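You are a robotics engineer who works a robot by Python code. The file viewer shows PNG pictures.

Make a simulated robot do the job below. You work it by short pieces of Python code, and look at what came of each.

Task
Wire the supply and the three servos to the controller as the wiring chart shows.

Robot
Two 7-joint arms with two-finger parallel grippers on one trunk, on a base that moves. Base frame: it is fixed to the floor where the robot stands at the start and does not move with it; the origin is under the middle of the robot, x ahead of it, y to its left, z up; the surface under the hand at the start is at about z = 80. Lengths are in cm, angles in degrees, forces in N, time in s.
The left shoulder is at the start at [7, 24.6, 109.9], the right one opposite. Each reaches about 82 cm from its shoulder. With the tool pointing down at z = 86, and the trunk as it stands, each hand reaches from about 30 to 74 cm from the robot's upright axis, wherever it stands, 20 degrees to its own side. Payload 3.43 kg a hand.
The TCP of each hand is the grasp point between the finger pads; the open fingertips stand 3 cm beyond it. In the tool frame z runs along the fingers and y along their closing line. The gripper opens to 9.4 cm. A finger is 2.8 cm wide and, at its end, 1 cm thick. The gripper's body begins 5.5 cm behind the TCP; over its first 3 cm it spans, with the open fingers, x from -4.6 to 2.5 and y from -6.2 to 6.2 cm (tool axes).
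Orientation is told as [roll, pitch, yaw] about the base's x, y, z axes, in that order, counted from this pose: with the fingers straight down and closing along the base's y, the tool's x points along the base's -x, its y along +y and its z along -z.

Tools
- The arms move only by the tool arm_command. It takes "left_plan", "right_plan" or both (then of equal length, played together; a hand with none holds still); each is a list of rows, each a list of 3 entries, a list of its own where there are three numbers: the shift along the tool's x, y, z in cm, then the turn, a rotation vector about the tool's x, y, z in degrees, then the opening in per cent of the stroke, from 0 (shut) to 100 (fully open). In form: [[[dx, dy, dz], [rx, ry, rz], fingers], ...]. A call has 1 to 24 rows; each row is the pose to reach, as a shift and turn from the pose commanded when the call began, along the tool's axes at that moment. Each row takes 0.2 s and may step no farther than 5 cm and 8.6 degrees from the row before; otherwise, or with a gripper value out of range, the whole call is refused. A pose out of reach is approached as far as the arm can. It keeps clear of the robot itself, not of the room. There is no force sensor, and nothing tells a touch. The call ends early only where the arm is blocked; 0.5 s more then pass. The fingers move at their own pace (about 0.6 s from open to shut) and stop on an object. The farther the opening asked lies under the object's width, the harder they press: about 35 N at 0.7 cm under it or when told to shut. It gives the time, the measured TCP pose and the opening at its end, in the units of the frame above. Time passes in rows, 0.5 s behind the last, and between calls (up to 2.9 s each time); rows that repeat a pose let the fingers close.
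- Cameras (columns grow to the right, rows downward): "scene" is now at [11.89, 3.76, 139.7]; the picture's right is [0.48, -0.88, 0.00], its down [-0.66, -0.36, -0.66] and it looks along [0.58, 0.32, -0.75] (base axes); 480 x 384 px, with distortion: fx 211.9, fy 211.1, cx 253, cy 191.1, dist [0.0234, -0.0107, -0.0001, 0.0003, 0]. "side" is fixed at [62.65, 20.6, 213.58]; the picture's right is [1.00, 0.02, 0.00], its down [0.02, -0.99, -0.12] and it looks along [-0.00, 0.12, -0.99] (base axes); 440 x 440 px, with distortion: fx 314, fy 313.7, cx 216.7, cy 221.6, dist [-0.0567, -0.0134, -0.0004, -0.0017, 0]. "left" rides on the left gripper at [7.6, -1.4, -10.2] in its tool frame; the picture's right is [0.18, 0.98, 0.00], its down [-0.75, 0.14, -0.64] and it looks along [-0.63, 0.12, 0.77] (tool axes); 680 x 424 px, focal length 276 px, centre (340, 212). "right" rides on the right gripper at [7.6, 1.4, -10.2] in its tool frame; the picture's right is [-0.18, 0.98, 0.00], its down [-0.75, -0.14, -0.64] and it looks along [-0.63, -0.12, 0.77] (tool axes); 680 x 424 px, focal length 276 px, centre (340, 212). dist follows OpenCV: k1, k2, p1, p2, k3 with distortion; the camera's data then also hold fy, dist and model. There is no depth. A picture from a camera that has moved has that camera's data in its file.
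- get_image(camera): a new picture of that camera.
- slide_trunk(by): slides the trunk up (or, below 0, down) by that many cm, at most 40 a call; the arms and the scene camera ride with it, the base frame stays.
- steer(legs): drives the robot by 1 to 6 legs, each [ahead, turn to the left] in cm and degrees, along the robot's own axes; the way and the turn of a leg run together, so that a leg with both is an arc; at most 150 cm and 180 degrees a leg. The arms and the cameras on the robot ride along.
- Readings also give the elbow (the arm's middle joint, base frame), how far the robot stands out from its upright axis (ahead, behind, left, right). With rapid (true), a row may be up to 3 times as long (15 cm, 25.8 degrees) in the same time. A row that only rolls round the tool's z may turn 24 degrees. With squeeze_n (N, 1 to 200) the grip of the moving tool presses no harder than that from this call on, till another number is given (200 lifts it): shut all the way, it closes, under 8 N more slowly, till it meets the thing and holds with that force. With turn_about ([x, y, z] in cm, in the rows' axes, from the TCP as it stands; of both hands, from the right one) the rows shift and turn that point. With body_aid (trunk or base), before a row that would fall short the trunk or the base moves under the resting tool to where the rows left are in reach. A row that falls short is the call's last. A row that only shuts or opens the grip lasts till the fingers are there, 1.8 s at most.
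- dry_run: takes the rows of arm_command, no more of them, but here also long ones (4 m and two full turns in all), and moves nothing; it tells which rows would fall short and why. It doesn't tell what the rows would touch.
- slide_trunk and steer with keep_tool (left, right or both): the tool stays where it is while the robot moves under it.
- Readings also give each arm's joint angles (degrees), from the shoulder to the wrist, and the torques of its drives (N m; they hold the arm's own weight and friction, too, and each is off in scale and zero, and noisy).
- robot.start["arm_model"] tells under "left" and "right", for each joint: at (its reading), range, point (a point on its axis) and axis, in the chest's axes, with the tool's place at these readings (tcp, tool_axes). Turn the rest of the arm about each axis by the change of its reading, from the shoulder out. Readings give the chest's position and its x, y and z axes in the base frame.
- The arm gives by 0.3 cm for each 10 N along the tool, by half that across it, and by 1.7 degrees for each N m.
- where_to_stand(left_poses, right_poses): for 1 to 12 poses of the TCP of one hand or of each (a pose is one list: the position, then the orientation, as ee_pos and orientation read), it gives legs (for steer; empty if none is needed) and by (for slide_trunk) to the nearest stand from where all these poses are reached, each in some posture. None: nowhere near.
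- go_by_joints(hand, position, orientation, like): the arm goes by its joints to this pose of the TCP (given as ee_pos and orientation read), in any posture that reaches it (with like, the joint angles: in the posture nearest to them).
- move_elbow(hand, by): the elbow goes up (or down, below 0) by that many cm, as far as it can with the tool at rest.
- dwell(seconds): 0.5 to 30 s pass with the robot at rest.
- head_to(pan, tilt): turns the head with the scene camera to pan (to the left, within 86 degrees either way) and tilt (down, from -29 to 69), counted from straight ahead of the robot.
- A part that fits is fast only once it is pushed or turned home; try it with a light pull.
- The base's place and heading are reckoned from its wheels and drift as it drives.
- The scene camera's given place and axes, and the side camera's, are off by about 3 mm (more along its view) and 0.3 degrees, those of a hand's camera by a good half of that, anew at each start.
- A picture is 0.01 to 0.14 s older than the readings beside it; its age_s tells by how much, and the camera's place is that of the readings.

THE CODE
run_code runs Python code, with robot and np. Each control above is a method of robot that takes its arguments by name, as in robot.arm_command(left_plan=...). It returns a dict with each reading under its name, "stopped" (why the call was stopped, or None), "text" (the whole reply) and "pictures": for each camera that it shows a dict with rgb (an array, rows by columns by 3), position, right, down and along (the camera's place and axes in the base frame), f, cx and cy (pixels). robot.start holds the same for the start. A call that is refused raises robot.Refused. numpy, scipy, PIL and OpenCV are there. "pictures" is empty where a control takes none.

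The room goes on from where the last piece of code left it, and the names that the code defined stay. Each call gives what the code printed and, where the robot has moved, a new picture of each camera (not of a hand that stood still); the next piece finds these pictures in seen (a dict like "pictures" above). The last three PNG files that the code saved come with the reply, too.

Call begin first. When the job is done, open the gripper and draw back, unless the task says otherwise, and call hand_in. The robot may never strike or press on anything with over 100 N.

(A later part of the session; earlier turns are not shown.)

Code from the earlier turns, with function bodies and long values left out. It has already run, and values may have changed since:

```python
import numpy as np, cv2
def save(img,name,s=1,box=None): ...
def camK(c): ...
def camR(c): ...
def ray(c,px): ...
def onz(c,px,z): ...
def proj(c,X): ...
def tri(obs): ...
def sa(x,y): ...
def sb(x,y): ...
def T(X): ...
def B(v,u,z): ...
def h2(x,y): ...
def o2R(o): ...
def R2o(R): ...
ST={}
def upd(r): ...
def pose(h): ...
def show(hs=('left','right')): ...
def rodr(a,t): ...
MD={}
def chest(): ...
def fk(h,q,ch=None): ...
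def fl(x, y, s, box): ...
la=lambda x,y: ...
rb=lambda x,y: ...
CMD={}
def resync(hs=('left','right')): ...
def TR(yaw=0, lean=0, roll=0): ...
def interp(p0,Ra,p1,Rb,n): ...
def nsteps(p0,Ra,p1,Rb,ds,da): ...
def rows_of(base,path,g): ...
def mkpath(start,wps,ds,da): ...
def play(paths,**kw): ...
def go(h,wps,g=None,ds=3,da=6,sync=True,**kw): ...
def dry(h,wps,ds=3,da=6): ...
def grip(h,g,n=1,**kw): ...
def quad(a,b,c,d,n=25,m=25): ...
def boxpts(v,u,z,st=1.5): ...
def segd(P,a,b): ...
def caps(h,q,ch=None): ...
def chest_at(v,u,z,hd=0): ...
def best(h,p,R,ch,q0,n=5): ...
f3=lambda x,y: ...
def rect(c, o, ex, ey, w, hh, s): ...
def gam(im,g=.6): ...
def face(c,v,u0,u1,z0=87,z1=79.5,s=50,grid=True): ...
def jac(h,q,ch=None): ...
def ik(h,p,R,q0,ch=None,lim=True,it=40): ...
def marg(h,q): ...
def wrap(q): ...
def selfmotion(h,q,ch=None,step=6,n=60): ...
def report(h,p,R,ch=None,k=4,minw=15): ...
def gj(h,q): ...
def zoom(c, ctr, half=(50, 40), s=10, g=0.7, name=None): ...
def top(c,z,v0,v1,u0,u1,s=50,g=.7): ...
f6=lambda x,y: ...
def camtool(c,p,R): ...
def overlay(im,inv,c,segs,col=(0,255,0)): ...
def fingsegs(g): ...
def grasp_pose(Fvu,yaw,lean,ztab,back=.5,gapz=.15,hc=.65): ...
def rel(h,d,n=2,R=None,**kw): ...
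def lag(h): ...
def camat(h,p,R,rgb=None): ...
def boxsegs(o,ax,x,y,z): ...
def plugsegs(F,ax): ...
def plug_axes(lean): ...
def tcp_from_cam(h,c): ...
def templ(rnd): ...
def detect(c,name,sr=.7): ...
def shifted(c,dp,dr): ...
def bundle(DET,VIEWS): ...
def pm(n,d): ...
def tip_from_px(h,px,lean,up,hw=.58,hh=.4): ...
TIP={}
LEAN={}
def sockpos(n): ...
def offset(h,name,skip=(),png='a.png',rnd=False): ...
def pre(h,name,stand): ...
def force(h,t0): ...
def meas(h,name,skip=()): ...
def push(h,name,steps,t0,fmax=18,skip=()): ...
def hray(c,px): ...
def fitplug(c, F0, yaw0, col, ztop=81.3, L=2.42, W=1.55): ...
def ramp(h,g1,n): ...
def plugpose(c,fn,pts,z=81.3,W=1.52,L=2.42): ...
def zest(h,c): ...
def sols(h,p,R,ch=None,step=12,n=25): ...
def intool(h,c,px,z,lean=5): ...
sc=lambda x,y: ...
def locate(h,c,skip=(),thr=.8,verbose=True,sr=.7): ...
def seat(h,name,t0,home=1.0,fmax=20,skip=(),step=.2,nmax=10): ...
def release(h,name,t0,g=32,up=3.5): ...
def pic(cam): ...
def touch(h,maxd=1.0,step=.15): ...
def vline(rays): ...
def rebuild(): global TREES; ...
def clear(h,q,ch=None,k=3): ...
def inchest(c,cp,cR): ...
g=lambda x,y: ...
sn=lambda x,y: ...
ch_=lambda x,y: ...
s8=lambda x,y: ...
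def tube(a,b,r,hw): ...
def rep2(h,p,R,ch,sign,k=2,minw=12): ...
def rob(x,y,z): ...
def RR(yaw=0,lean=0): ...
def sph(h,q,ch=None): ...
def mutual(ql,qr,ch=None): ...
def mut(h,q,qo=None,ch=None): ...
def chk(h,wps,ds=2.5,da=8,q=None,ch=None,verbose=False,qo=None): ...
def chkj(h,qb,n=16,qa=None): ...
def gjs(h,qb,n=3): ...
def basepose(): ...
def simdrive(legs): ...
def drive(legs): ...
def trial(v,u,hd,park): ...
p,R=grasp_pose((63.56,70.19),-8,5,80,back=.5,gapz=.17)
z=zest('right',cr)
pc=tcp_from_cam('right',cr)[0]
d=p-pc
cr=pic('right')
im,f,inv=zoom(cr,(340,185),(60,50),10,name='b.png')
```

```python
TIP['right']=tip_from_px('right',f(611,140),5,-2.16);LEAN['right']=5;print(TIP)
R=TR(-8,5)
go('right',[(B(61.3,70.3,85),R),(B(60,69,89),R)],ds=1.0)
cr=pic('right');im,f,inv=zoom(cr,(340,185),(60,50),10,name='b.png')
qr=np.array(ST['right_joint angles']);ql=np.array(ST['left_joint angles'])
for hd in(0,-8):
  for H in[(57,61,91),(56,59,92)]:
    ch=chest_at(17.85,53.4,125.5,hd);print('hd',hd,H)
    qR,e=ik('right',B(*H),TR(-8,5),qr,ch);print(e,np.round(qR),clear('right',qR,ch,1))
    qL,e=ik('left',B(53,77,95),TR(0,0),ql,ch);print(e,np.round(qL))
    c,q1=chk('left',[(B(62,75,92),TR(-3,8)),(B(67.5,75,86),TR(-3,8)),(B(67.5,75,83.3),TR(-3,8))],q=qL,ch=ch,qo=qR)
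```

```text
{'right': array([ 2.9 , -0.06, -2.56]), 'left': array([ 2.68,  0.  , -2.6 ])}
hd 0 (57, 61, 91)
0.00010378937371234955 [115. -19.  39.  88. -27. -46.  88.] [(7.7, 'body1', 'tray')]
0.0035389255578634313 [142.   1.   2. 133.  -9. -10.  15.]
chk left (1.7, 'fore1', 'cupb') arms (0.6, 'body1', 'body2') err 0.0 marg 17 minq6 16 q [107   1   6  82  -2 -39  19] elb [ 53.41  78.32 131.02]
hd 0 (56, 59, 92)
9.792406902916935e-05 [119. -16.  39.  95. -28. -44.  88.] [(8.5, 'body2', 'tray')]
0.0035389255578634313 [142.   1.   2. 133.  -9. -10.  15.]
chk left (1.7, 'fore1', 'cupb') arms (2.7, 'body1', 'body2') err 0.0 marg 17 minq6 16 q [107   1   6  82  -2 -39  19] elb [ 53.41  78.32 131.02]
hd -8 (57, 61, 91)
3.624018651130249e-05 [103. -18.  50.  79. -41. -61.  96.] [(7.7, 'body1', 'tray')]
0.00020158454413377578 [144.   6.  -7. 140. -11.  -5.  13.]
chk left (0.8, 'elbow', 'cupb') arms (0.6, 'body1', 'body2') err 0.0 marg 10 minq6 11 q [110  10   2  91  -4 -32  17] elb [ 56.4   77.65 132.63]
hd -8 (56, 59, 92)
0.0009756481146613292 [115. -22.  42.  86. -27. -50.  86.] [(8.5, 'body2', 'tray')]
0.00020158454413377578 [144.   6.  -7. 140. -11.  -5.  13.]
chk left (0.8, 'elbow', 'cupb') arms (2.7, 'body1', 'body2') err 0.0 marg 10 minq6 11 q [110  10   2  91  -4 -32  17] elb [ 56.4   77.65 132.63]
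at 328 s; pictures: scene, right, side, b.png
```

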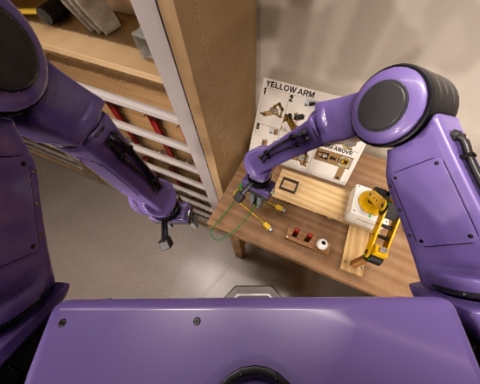

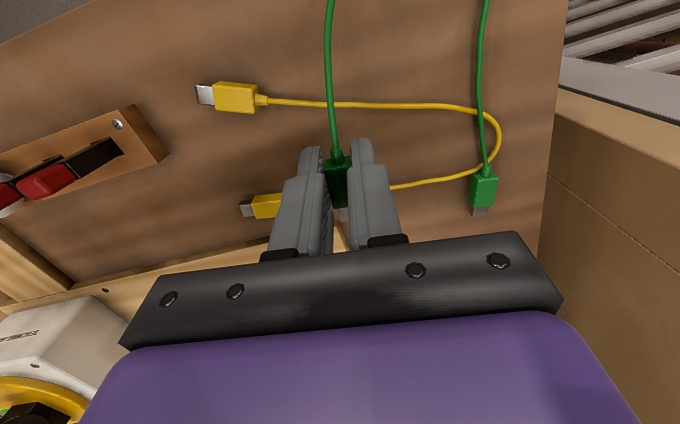

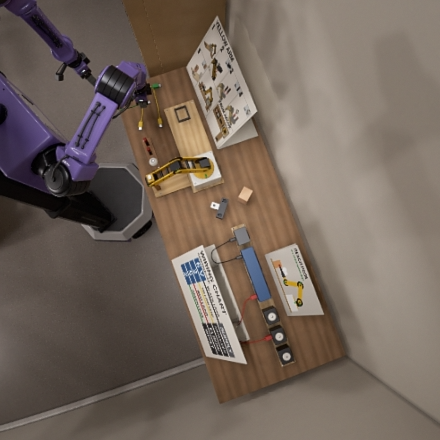

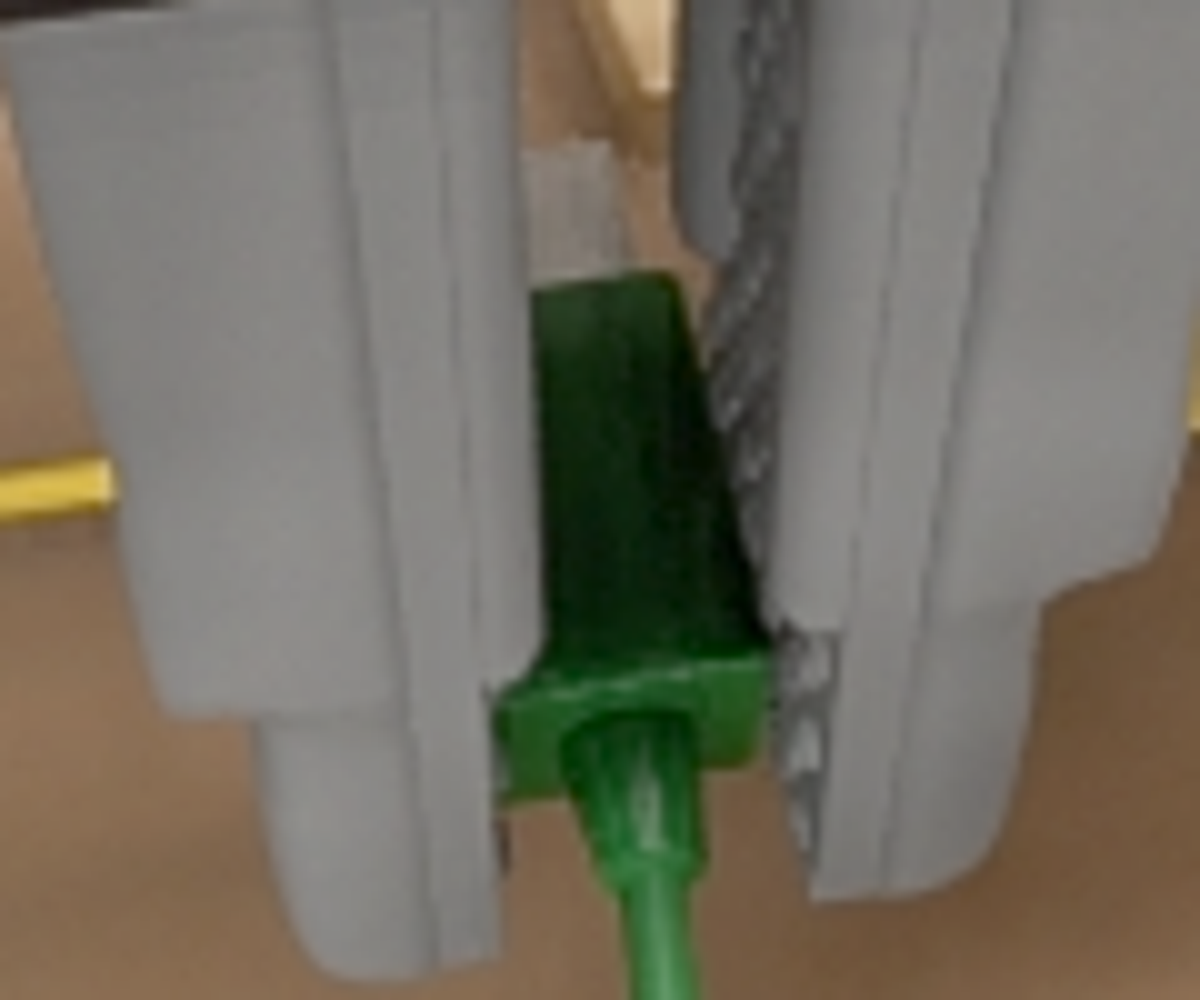

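```python
R=TR(-20,5)
w=[(B(56,63,92),TR(-14,5)),(B(54,57.5,92.5),R)]
c,q=chk('right',w)
if c>3:
    go('right',w,ds=1.2,da=4);show();cl=pic('left');cr=pic('right');cs=pic('scene')
    save(np.hstack([gam(cl['rgb'][::-1,::-1].copy(),.7),gam(cr['rgb'][::-1,::-1].copy(),.7)]),'a.png',1.3)
    save(cs['rgb'],'b.png',6,(180,150,330,270))
```

```text
chk right (8.5, 'body2', 'tray') arms (9.3, 'body2', 'cam') err 0.0 marg 15 minq6 19 q [132  -5  23 122 -29 -19 100] elb [ 53.43  44.99 142.73]
left vuz [42.31 86.58 93.11] ori [-0.3 -5.9 19.1] gap 6.58 elb [ 35.71  84.48 145.22] q [138.1  -4.7   4.6 133.9 -11.    2.2  13.2]
right vuz [54.   57.47 92.58] ori [  0.1   5.1 -19.7] gap 1.51 elb [ 53.41  45.36 142.82] q [131.8  -5.   22.6 122.2 -30.2 -18.3  99.9]
base [ 17.85  53.38 125.78] 22.4 t 330.9 stopped None
at 331 s; pictures: scene, right, side, a.png, b.png
```

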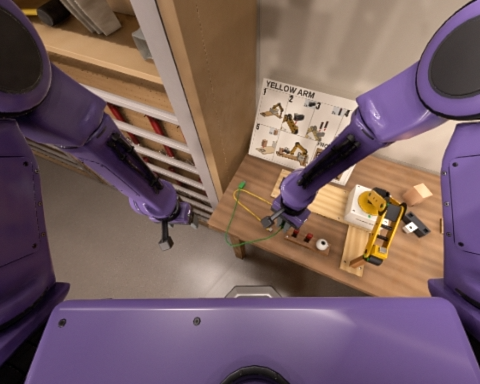

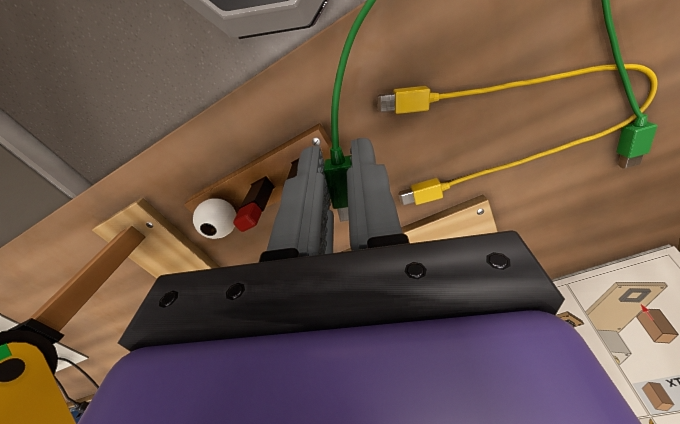

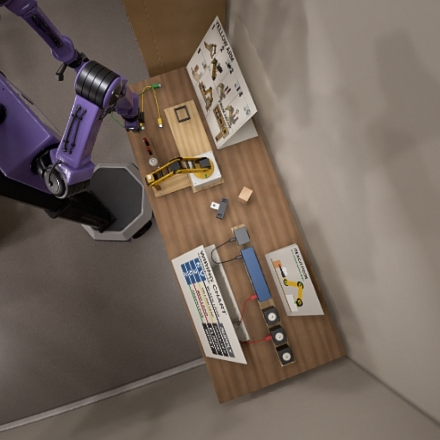

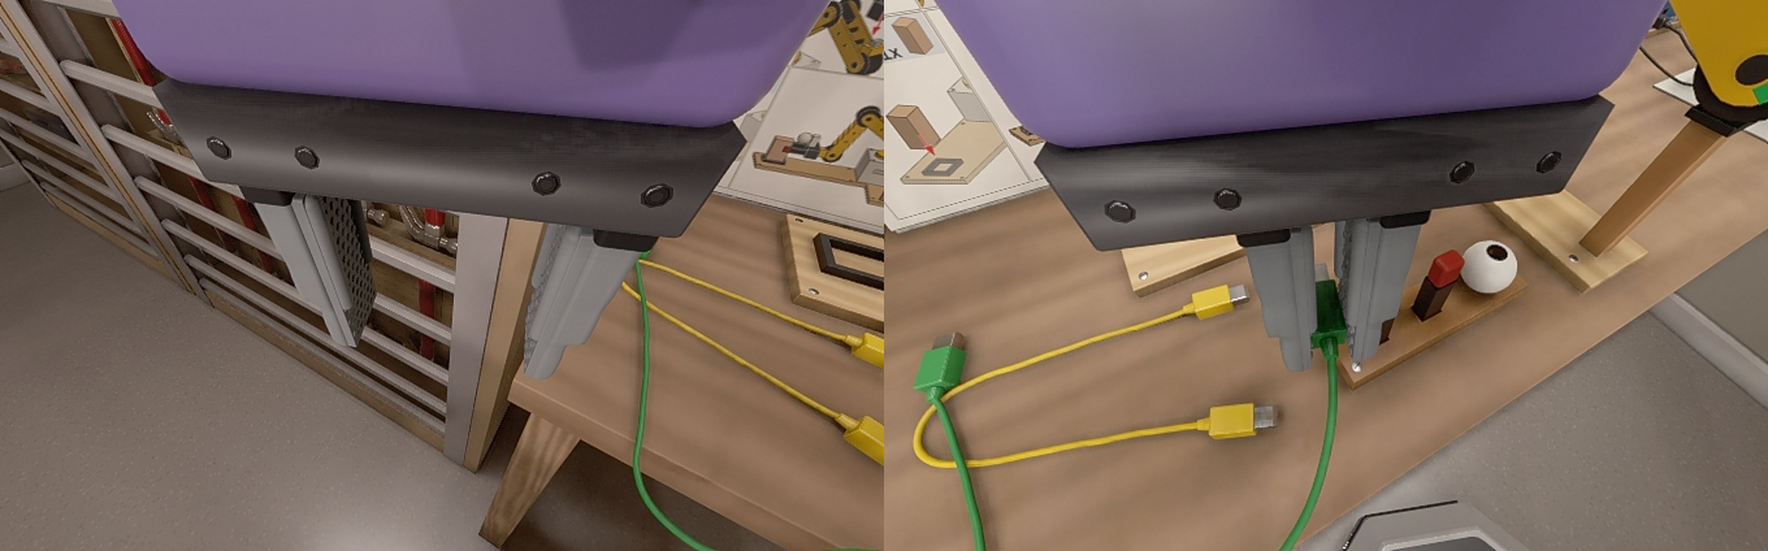

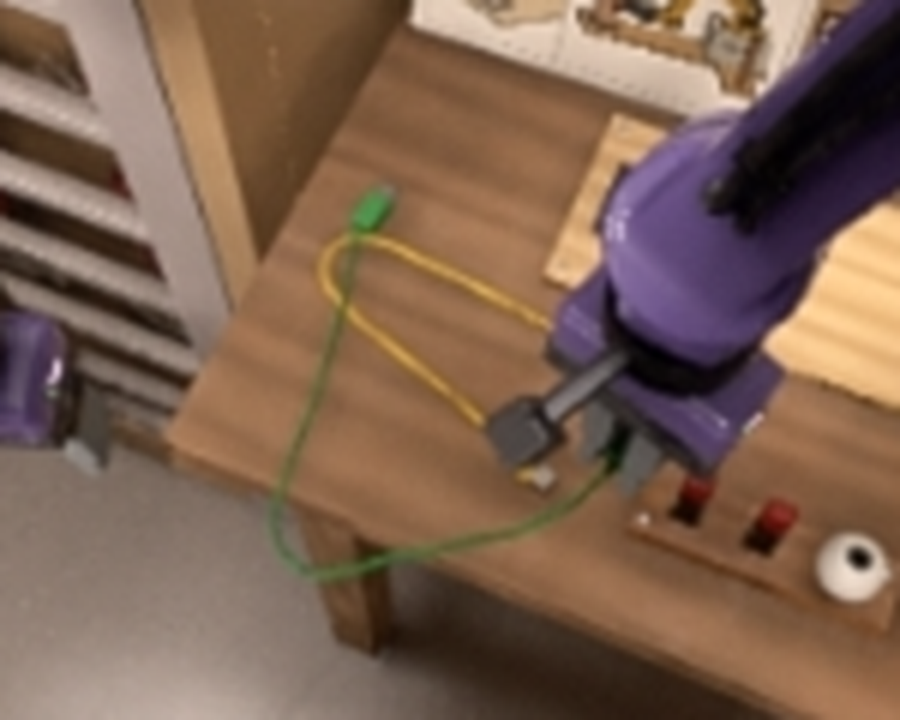

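```python
print(MD['left']['rng'].T)
qr=np.array(ST['right_joint angles']);ql=np.array(ST['left_joint angles'])
cands=[]
for q5 in(-10,5,15,25,35):
    q0=np.array([130,-20,5,105,q5,-25,20-q5],float)
    for _ in range(6):
        q0[4]=q5;q0,e=ik('left',B(54,76,95),TR(-3,0),q0)
    print(q5,np.round(q0),round(e,2),T(fk('left',q0)[2][3]))
    c,q1=chk('left',[(B(62,75,92),TR(-3,8)),(B(67.5,75,86),TR(-3,8)),(B(67.5,75,83.3),TR(-3,8))],q=q0)
    cands.append(q0)
```

```text
[[ -66.  -23. -147.    2. -164. -164. -172.]
 [ 170.  147.  147.  144.  164.  164.  172.]]
-10 [134. -13.  22. 109. -10. -29.  22.] 0.01 [ 37.93  80.08 143.2 ]
chk left (2.6, 'body2', 'cupb') arms (4.3, 'body1', 'body1') err 0.0 marg 3 minq6 35 q [ 88 -20  15  42  -2 -66  25] elb [ 43.53  79.04 122.16]
5 [136. -18.  19. 109.   5. -28.   9.] 0.0 [ 37.81  77.39 143.39]
chk left (2.6, 'body2', 'cupb') arms (4.3, 'body1', 'body1') err 0.0 marg 1 minq6 33 q [ 89 -22   9  42   6 -66  23] elb [ 43.55  78.07 122.37]
15 [137. -22.  17. 109.  15. -28.   1.] 0.0 [ 37.69  75.67 143.35]
chk left (2.6, 'body2', 'cupb') arms (4.3, 'body1', 'body1') err 0.0 marg 1 minq6 33 q [ 89 -22   9  42   6 -66  23] elb [ 43.55  78.07 122.37]
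25 [136. -20.  18. 109.   9. -28.   6.] 0.0 [ 37.77  76.67 143.39]
chk left (2.6, 'body2', 'cupb') arms (4.3, 'body1', 'body1') err 0.0 marg 1 minq6 33 q [ 89 -22   9  42   6 -66  22] elb [ 43.55  78.05 122.38]
35 [137. -21.  17. 109.  15. -28.   2.] 0.0 [ 37.69  75.68 143.36]
chk left (2.6, 'body2', 'cupb') arms (4.3, 'body1', 'body1') err 0.0 marg 1 minq6 33 q [ 89 -22   9  42   6 -66  22] elb [ 43.55  78.05 122.38]
at 331 s; pictures: none, as the robot has not moved
```

```python
ch=chest_at(17.85,53.4,125.7,13)
qR,e=ik('right',*pose('right'),qr,ch);print(np.round(qR),e,clear('right',qR,ch,1),mutual(ql,qR,ch))
c,q1=chk('left',[(B(53,76.5,95),TR(-3,0)),(B(62,75,92),TR(-3,8)),(B(67.5,75,86),TR(-3,8)),(B(67.5,75,83.3),TR(-3,8))],q=ql,ch=ch,qo=qR,verbose=False)
if c>2:
    r=upd(robot.steer(legs=[[0,-9.4]],keep_tool='right'));resync();show()
```

```text
[129.  -9.  29. 114. -29. -26.  99.] 4.3520802279450674e-06 [(8.9, 'body2', 'tray')] (11.9, 'body1', 'cam')
chk left (2.3, 'body2', 'cupb') arms (4.6, 'body1', 'body1') err 0.0 marg 11 minq6 3 q [ 99 -12  11  63   1 -52  22] elb [ 48.18  78.96 127.19]
left vuz [47.5  82.07 93.12] ori [-0.3 -5.9  9.7] gap 6.58 elb [ 40.33  80.89 145.29] q [138.1  -4.7   4.6 133.9 -11.    2.   13.1]
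right vuz [54.05 57.72 92.47] ori [  0.    5.  -19.7] gap 1.51 elb [ 51.85  42.23 141.37] q [128.4  -9.8  29.3 113.2 -27.4 -26.5  98.3]
base [ 17.63  53.01 125.78] 13.300000000000004 t 333.3 stopped None
at 333 s; pictures: scene, left, side
```

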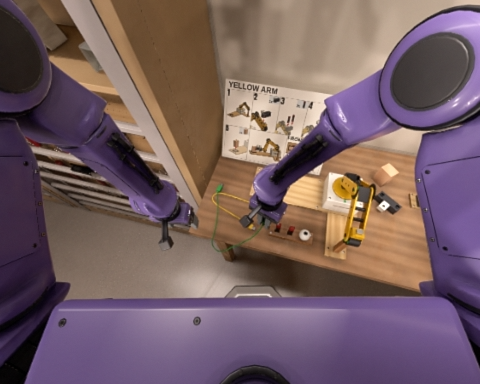

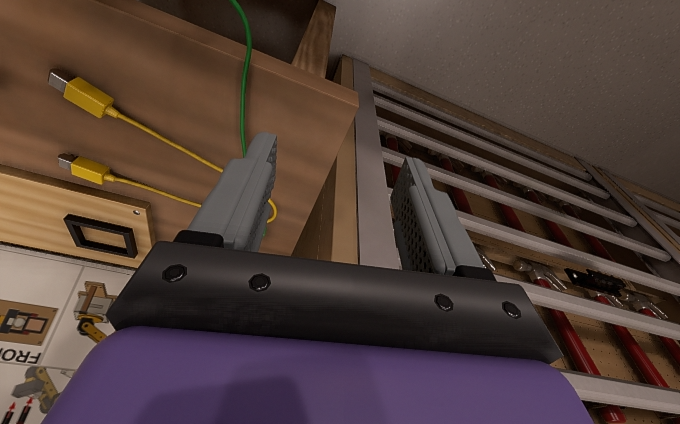

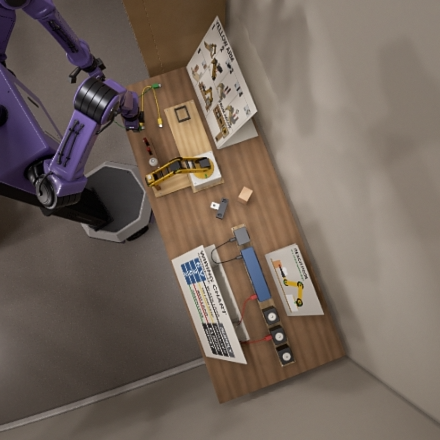

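```python
w=[(B(52,76.5,95),TR(0,0)),(B(59,74.8,93),TR(0,5)),(B(64,74.6,89.5),TR(0,8))]
c,q1=chk('left',w)
if c>2:
    go('left',w,g=100,ds=1.5,da=5);show();cl=pic('left');cr=pic('right')
    save(top(cl,81.3,58,76,87,65,45),'a.png')
    save(np.hstack([gam(cl['rgb'][::-1,::-1].copy(),.7),gam(cr['rgb'][::-1,::-1].copy(),.7)]),'b.png',1.3)
```

```text
chk left (2.7, 'body2', 'cupb') arms (3.8, 'body1', 'body1') err 0.0 marg 12 minq6 5 q [114 -11  13  82   2 -47  24] elb [ 46.44  78.78 134.81]
left vuz [63.89 74.73 89.51] ori [0.2 8.1 0.1] gap 9.37 elb [ 46.35  78.66 134.8 ] q [114.7 -11.5  12.6  82.1   2.3 -47.5  23.5]
right vuz [54.06 57.72 92.47] ori [  0.    5.  -19.7] gap 1.51 elb [ 51.85  42.23 141.37] q [128.4  -9.8  29.3 113.2 -27.5 -26.5  98.3]
base [ 17.63  53.01 125.78] 13.300000000000004 t 336.8 stopped None
at 337 s; pictures: scene, left, side, a.png, b.png
```

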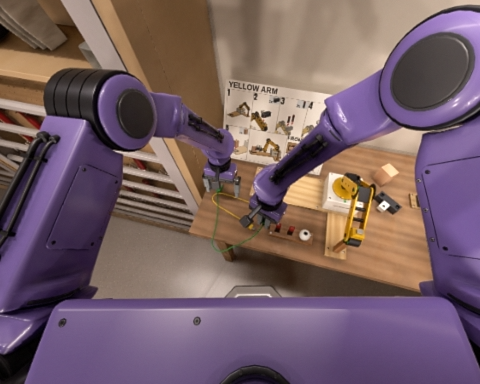

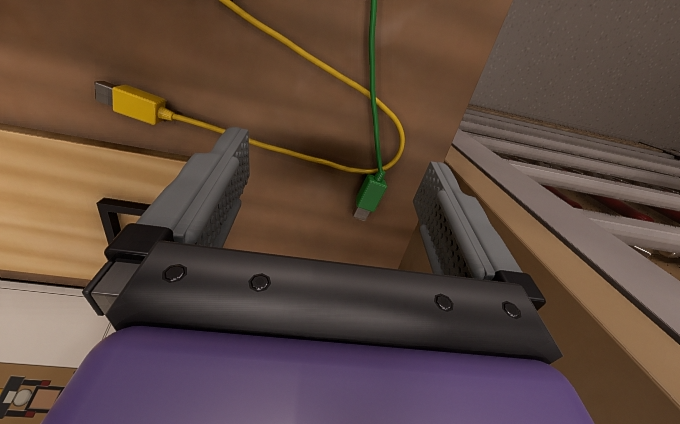

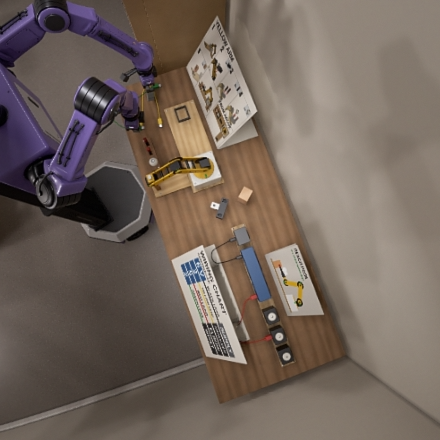

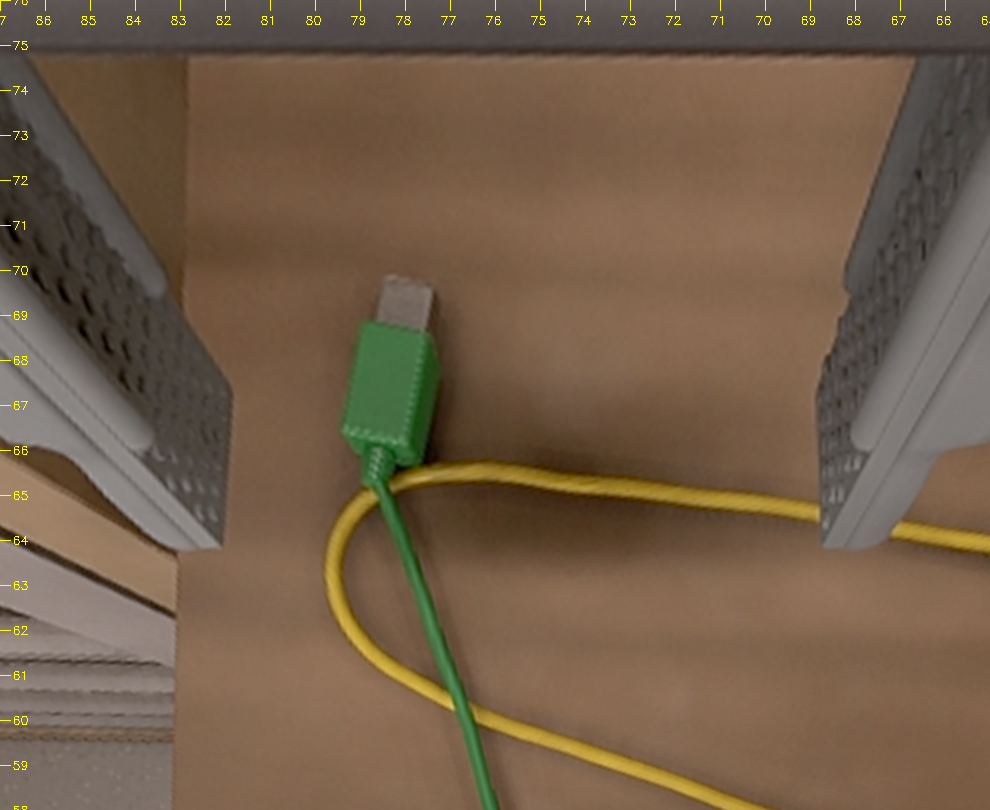

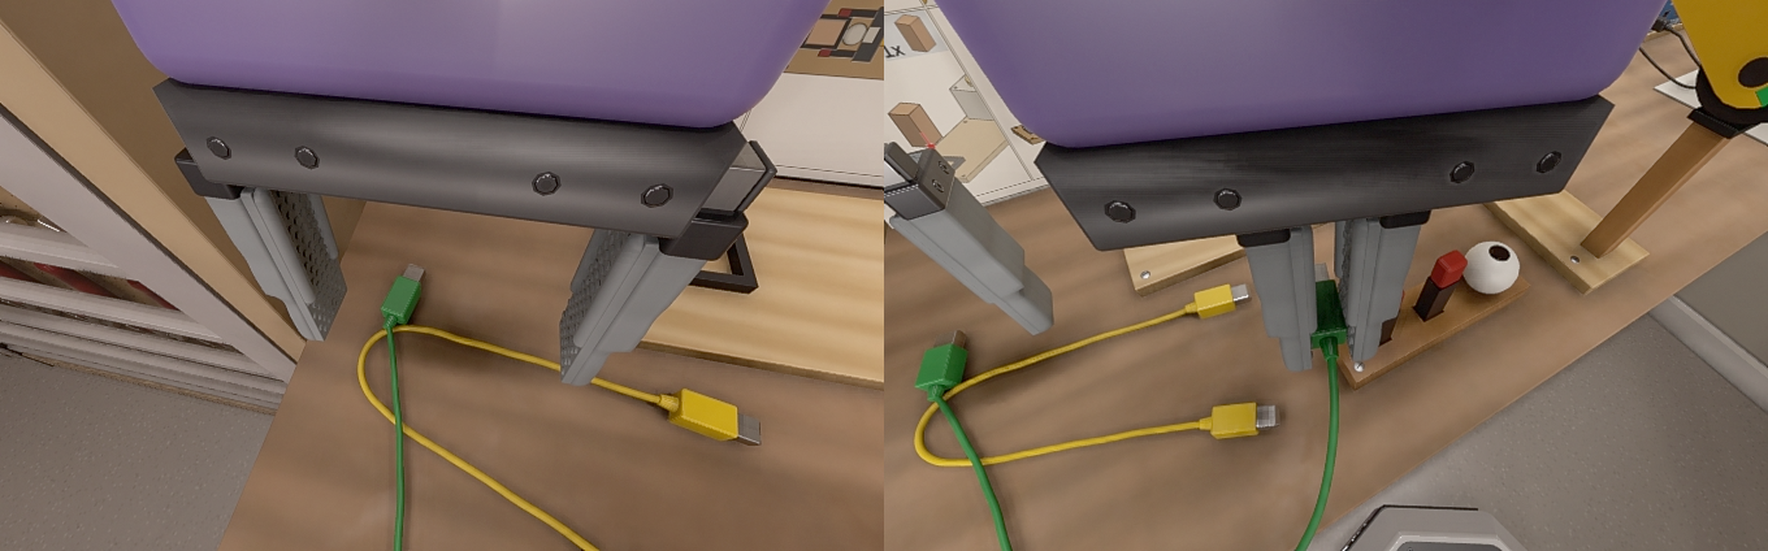

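```python
p,R=grasp_pose((68.9,75.25),2,8,80,back=.6,gapz=.3);print(T(p))
w=[(p+[0,0,2],R),(p,R)]
c,q1=chk('left',w)
if c>1.8:
    go('left',w[:1],ds=1.0);cl=pic('left');print(zest('left',cl),T(tcp_from_cam('left',cl)[0]));show(['left'])
    save(top(cl,81.3,62,74,84,68,60),'a.png')
    X=pose('left')[0]+pose('left')[1]@np.array([0,4.7,3]);print('finger',T(X),T(pose('left')[0]+pose('left')[1]@np.array([0,-4.7,3])))
```

```text
[67.28 75.19 83.47]
chk left (2.5, 'fore1', 'cupb') arms (6.7, 'cam', 'body1') err 0.0 marg 11 minq6 49 q [ 99 -12  10  63   3 -52  25] elb [ 47.85  78.81 127.33]
[85.39 85.65 85.47] [67.28 75.09 85.65]
left vuz [67.32 75.2  85.39] ori [-0.1  7.9  1.8] gap 9.37 elb [ 47.5   78.92 129.35] q [102.9 -11.7  10.6  66.4   3.5 -52.3  24.5]
base [ 17.63  53.01 125.78] 13.300000000000004 t 338.4 stopped None
finger [66.76 79.88 82.41] [67.05 70.49 82.43]
at 338 s; pictures: scene, left, side, a.png
```

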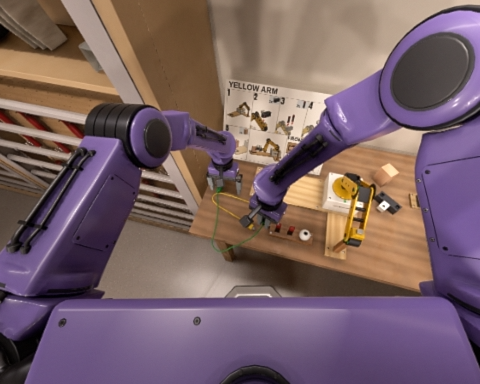

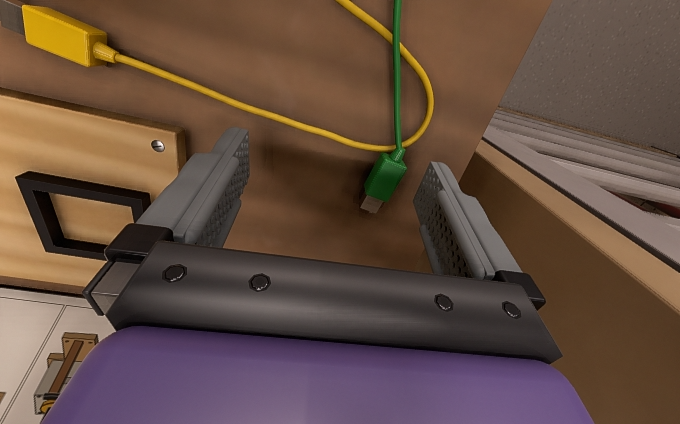

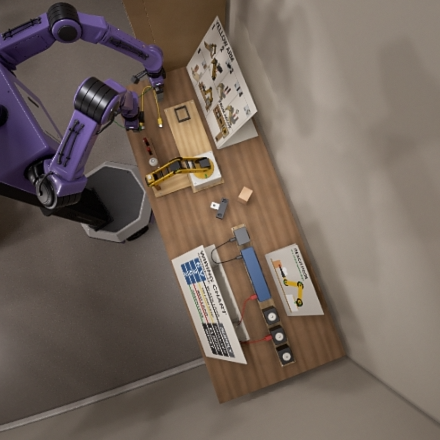

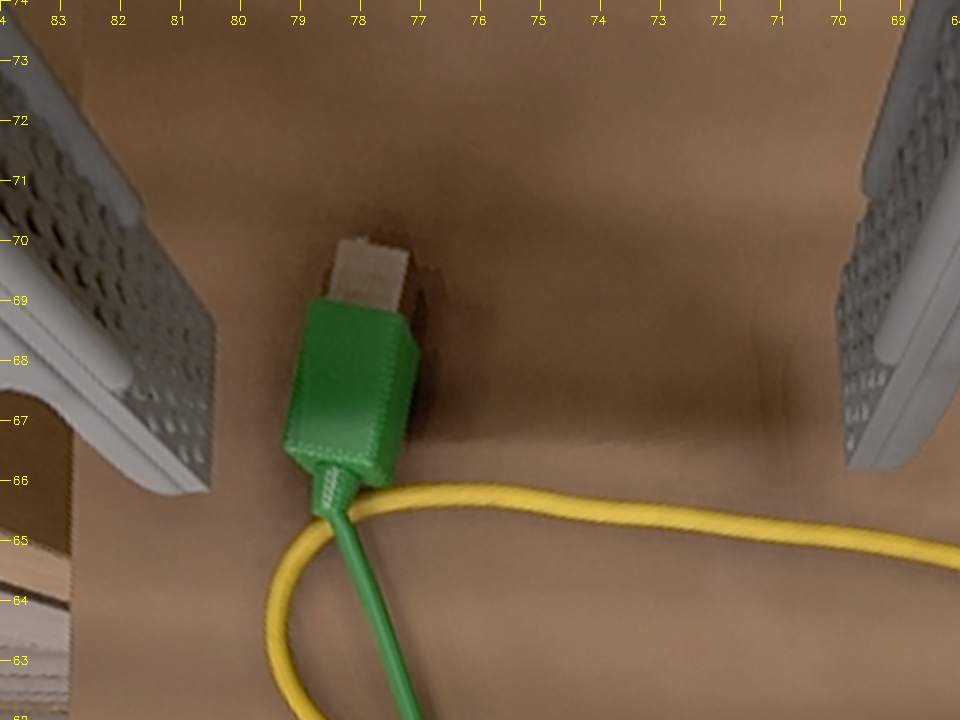

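```python
go('left',[(p+B(.45,0,0),R)],ds=.6,sync=False);cl=pic('left');print(zest('left',cl))
ramp('left',60,12);cl=pic('left');zoom(cl,(360,175),(110,80),5,name='a.png')
ramp('left',24,12);cl=pic('left');zoom(cl,(340,175),(110,80),5,name='b.png');show(['left'])
```

```text
[83.44 83.49 83.54]
left vuz [67.73 75.13 83.4 ] ori [-0.1  8.   1.8] gap 2.28 elb [ 48.09  78.81 126.88] q [ 98.3 -12.1   9.9  61.1   3.4 -53.1  24.5]
base [ 17.63  53.01 125.78] 13.300000000000004 t 344.9 stopped None
at 345 s; pictures: scene, left, side, a.png, b.png
```

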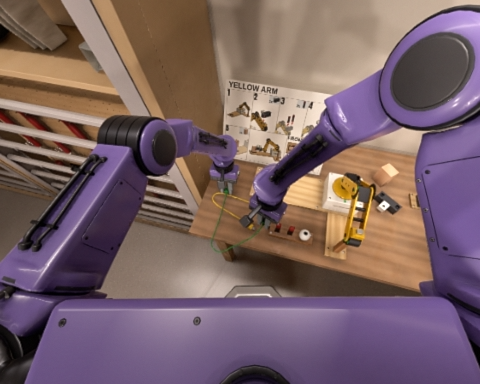

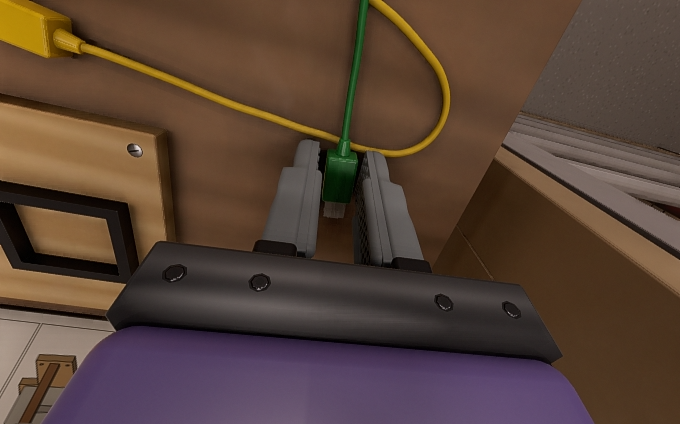

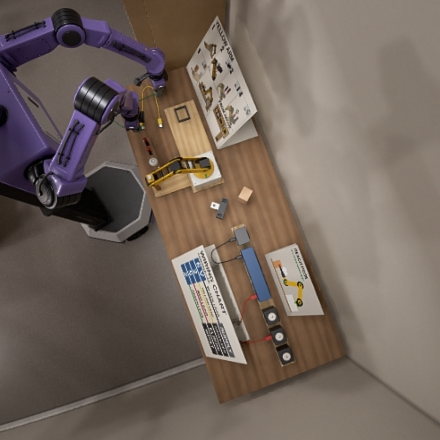

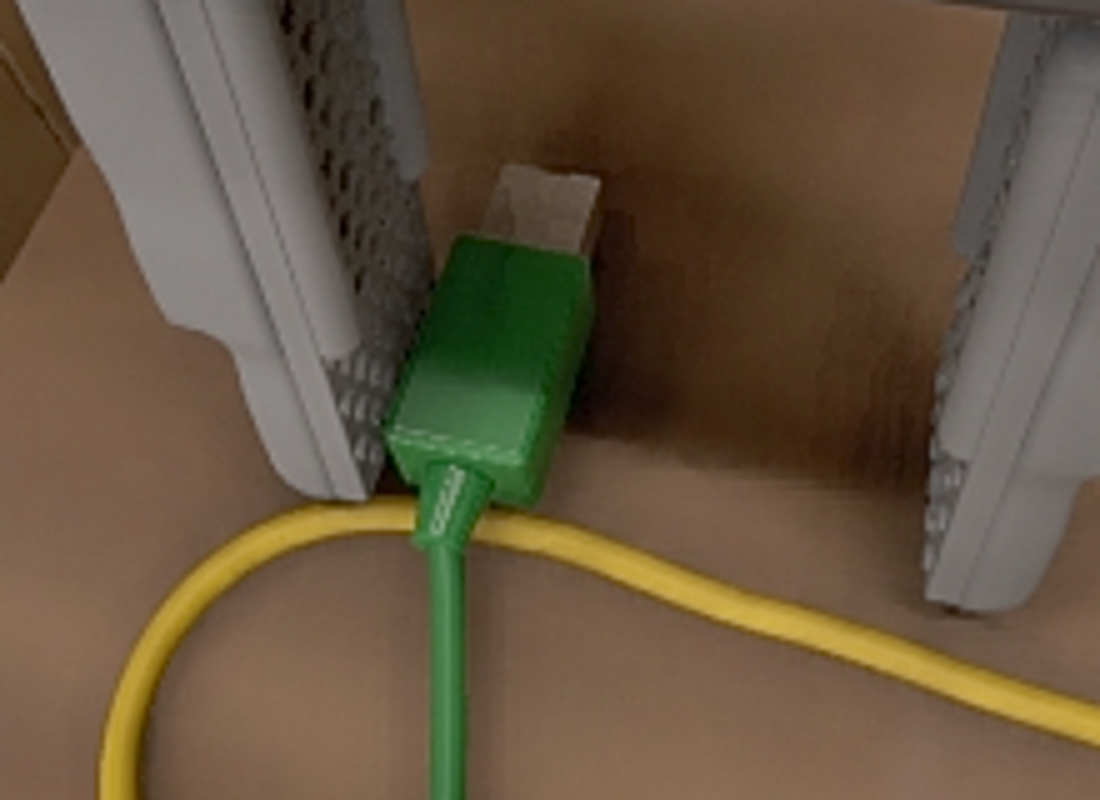

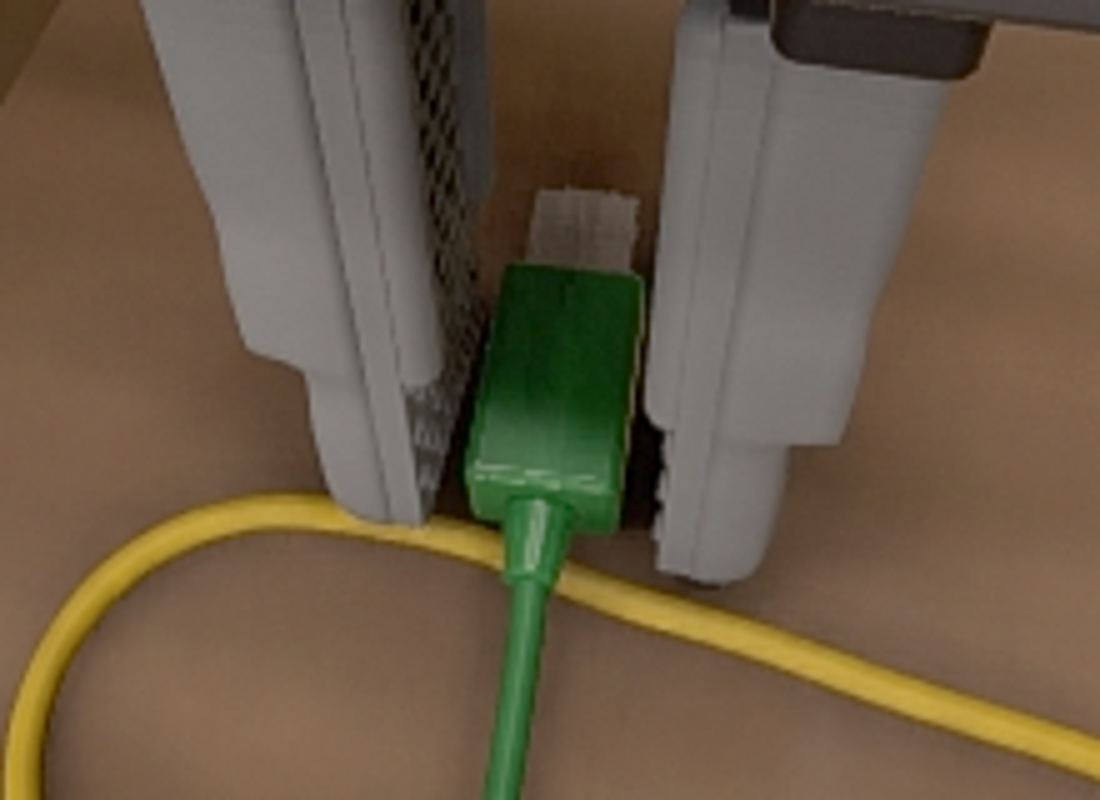

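```python
ramp('left',14,3);grip('left',0,1);print(ST['left_finger_gap'])
p0,R=CMD['left']
w=[(p0+B(0,0,.6),R),(p0+B(2.5,-.9,.6),R),(p0+B(2.5,-.9,.03),R)]
c,q1=chk('left',w)
if c>1.8:
    go('left',w,ds=.6,sync=False)
    ramp('left',26,5);cl=pic('left');print(zest('left',cl));show(['left'])
    im,f,inv=zoom(cl,(340,185),(60,50),10,name='a.png');zoom(cl,(340,175),(110,80),5,name='b.png')
```

```text
1.44
chk left (2.4, 'fore1', 'cupb') arms (8.2, 'cam', 'body2') err 0.01 marg 10 minq6 53 q [ 93 -13  10  50   5 -61  27] elb [ 47.85  78.19 124.38]
[83.49 83.65 83.58]
left vuz [70.39 74.25 83.49] ori [-0.2  8.1  1.7] gap 2.49 elb [ 47.91  78.21 124.53] q [ 93.2 -13.3  10.   49.9   5.3 -60.7  26.8]
base [ 17.63  53.01 125.78] 13.300000000000004 t 350.1 stopped None
at 350 s; pictures: scene, left, side, a.png, b.png
```

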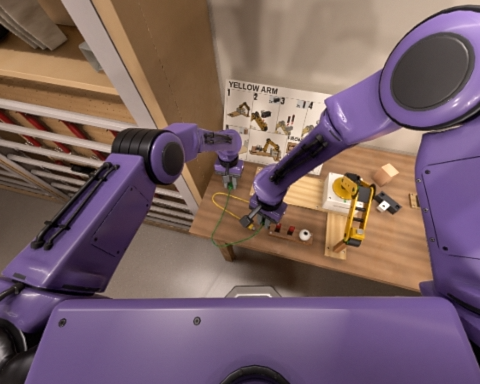

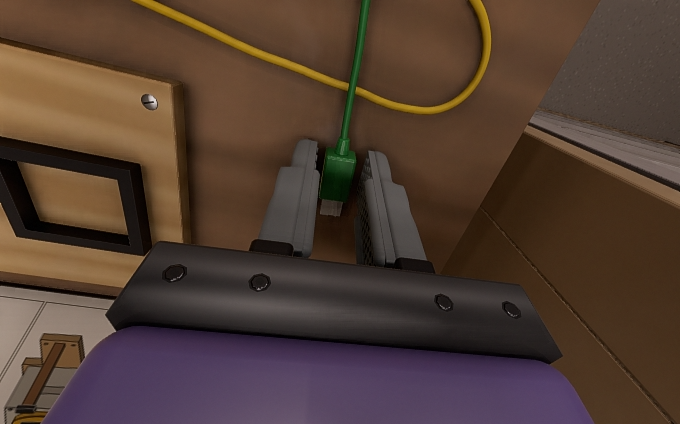

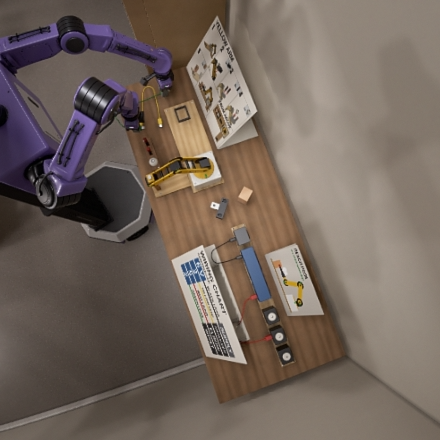

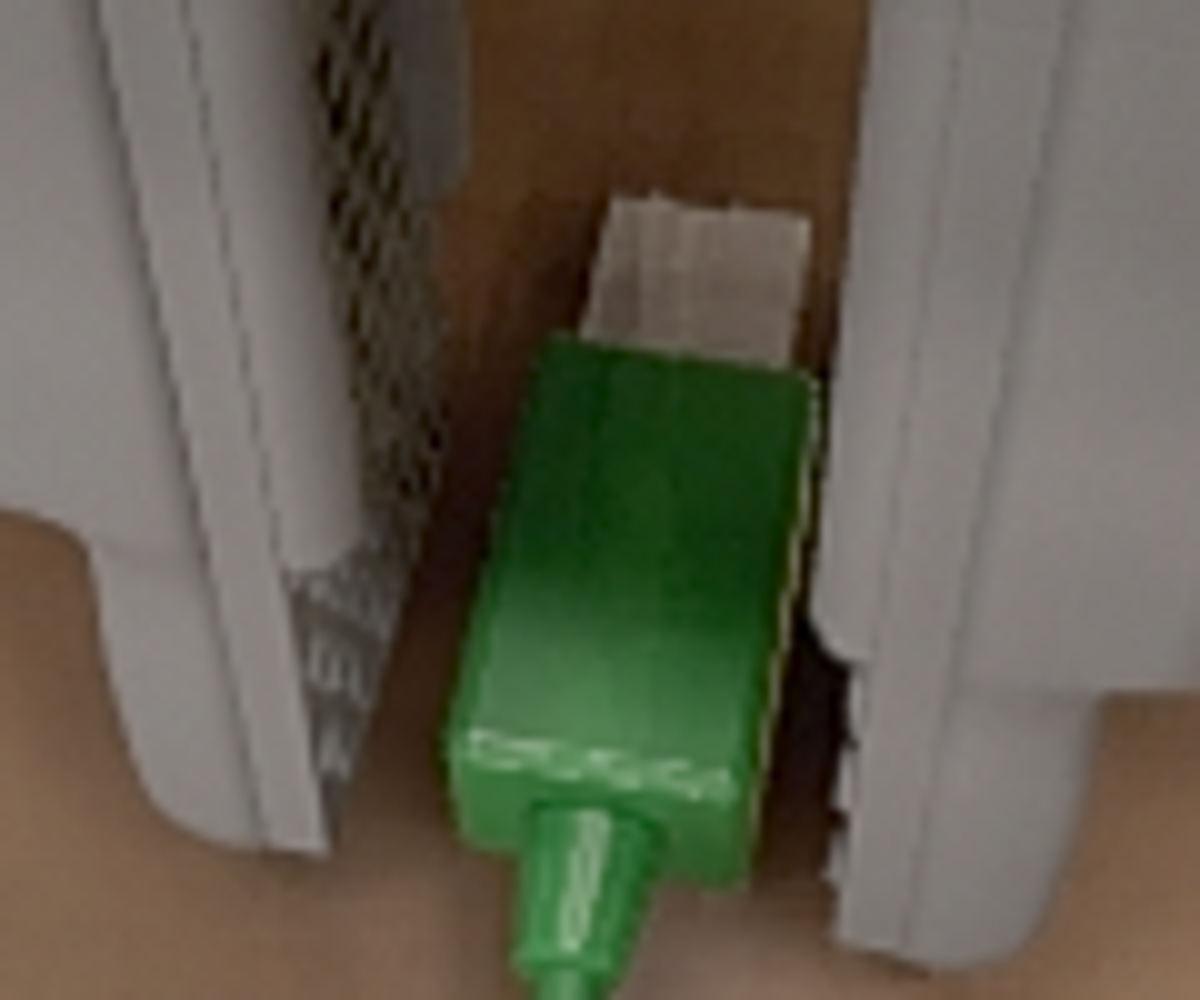

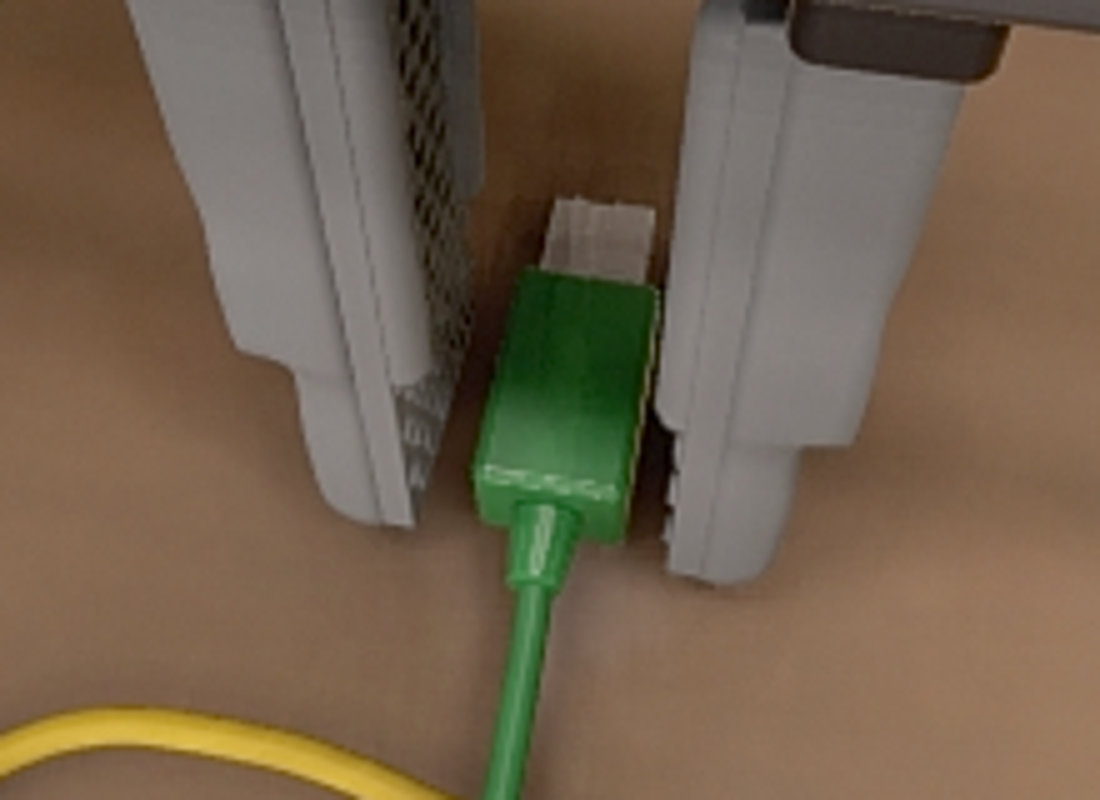

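```python
t=tip_from_px('left',f(615,198),8,-2.15-.28);print(t)
d=t[0]-2.72
rel('left',(d,0,0),n=2)
touch('left',.7,.1);cl=pic('left');im,f,inv=zoom(cl,(340,185),(60,50),10,name='a.png')
```

```text
[ 2.23 -0.04 -2.83]
cmd 83.4 [83.37 83.51 83.44] 0.04 Fz -0.0
cmd 83.3 [83.19 83.48 83.31] 0.03 Fz -0.2
cmd 83.2 [83.24 83.33 83.24] 0.08 Fz -2.1
cmd 83.1 [83.24 83.33 83.21] 0.17 Fz -2.5
cmd 83.0 [83.23 83.24 83.21] 0.23 Fz -4.3
at 354 s; pictures: scene, left, side, a.png
```

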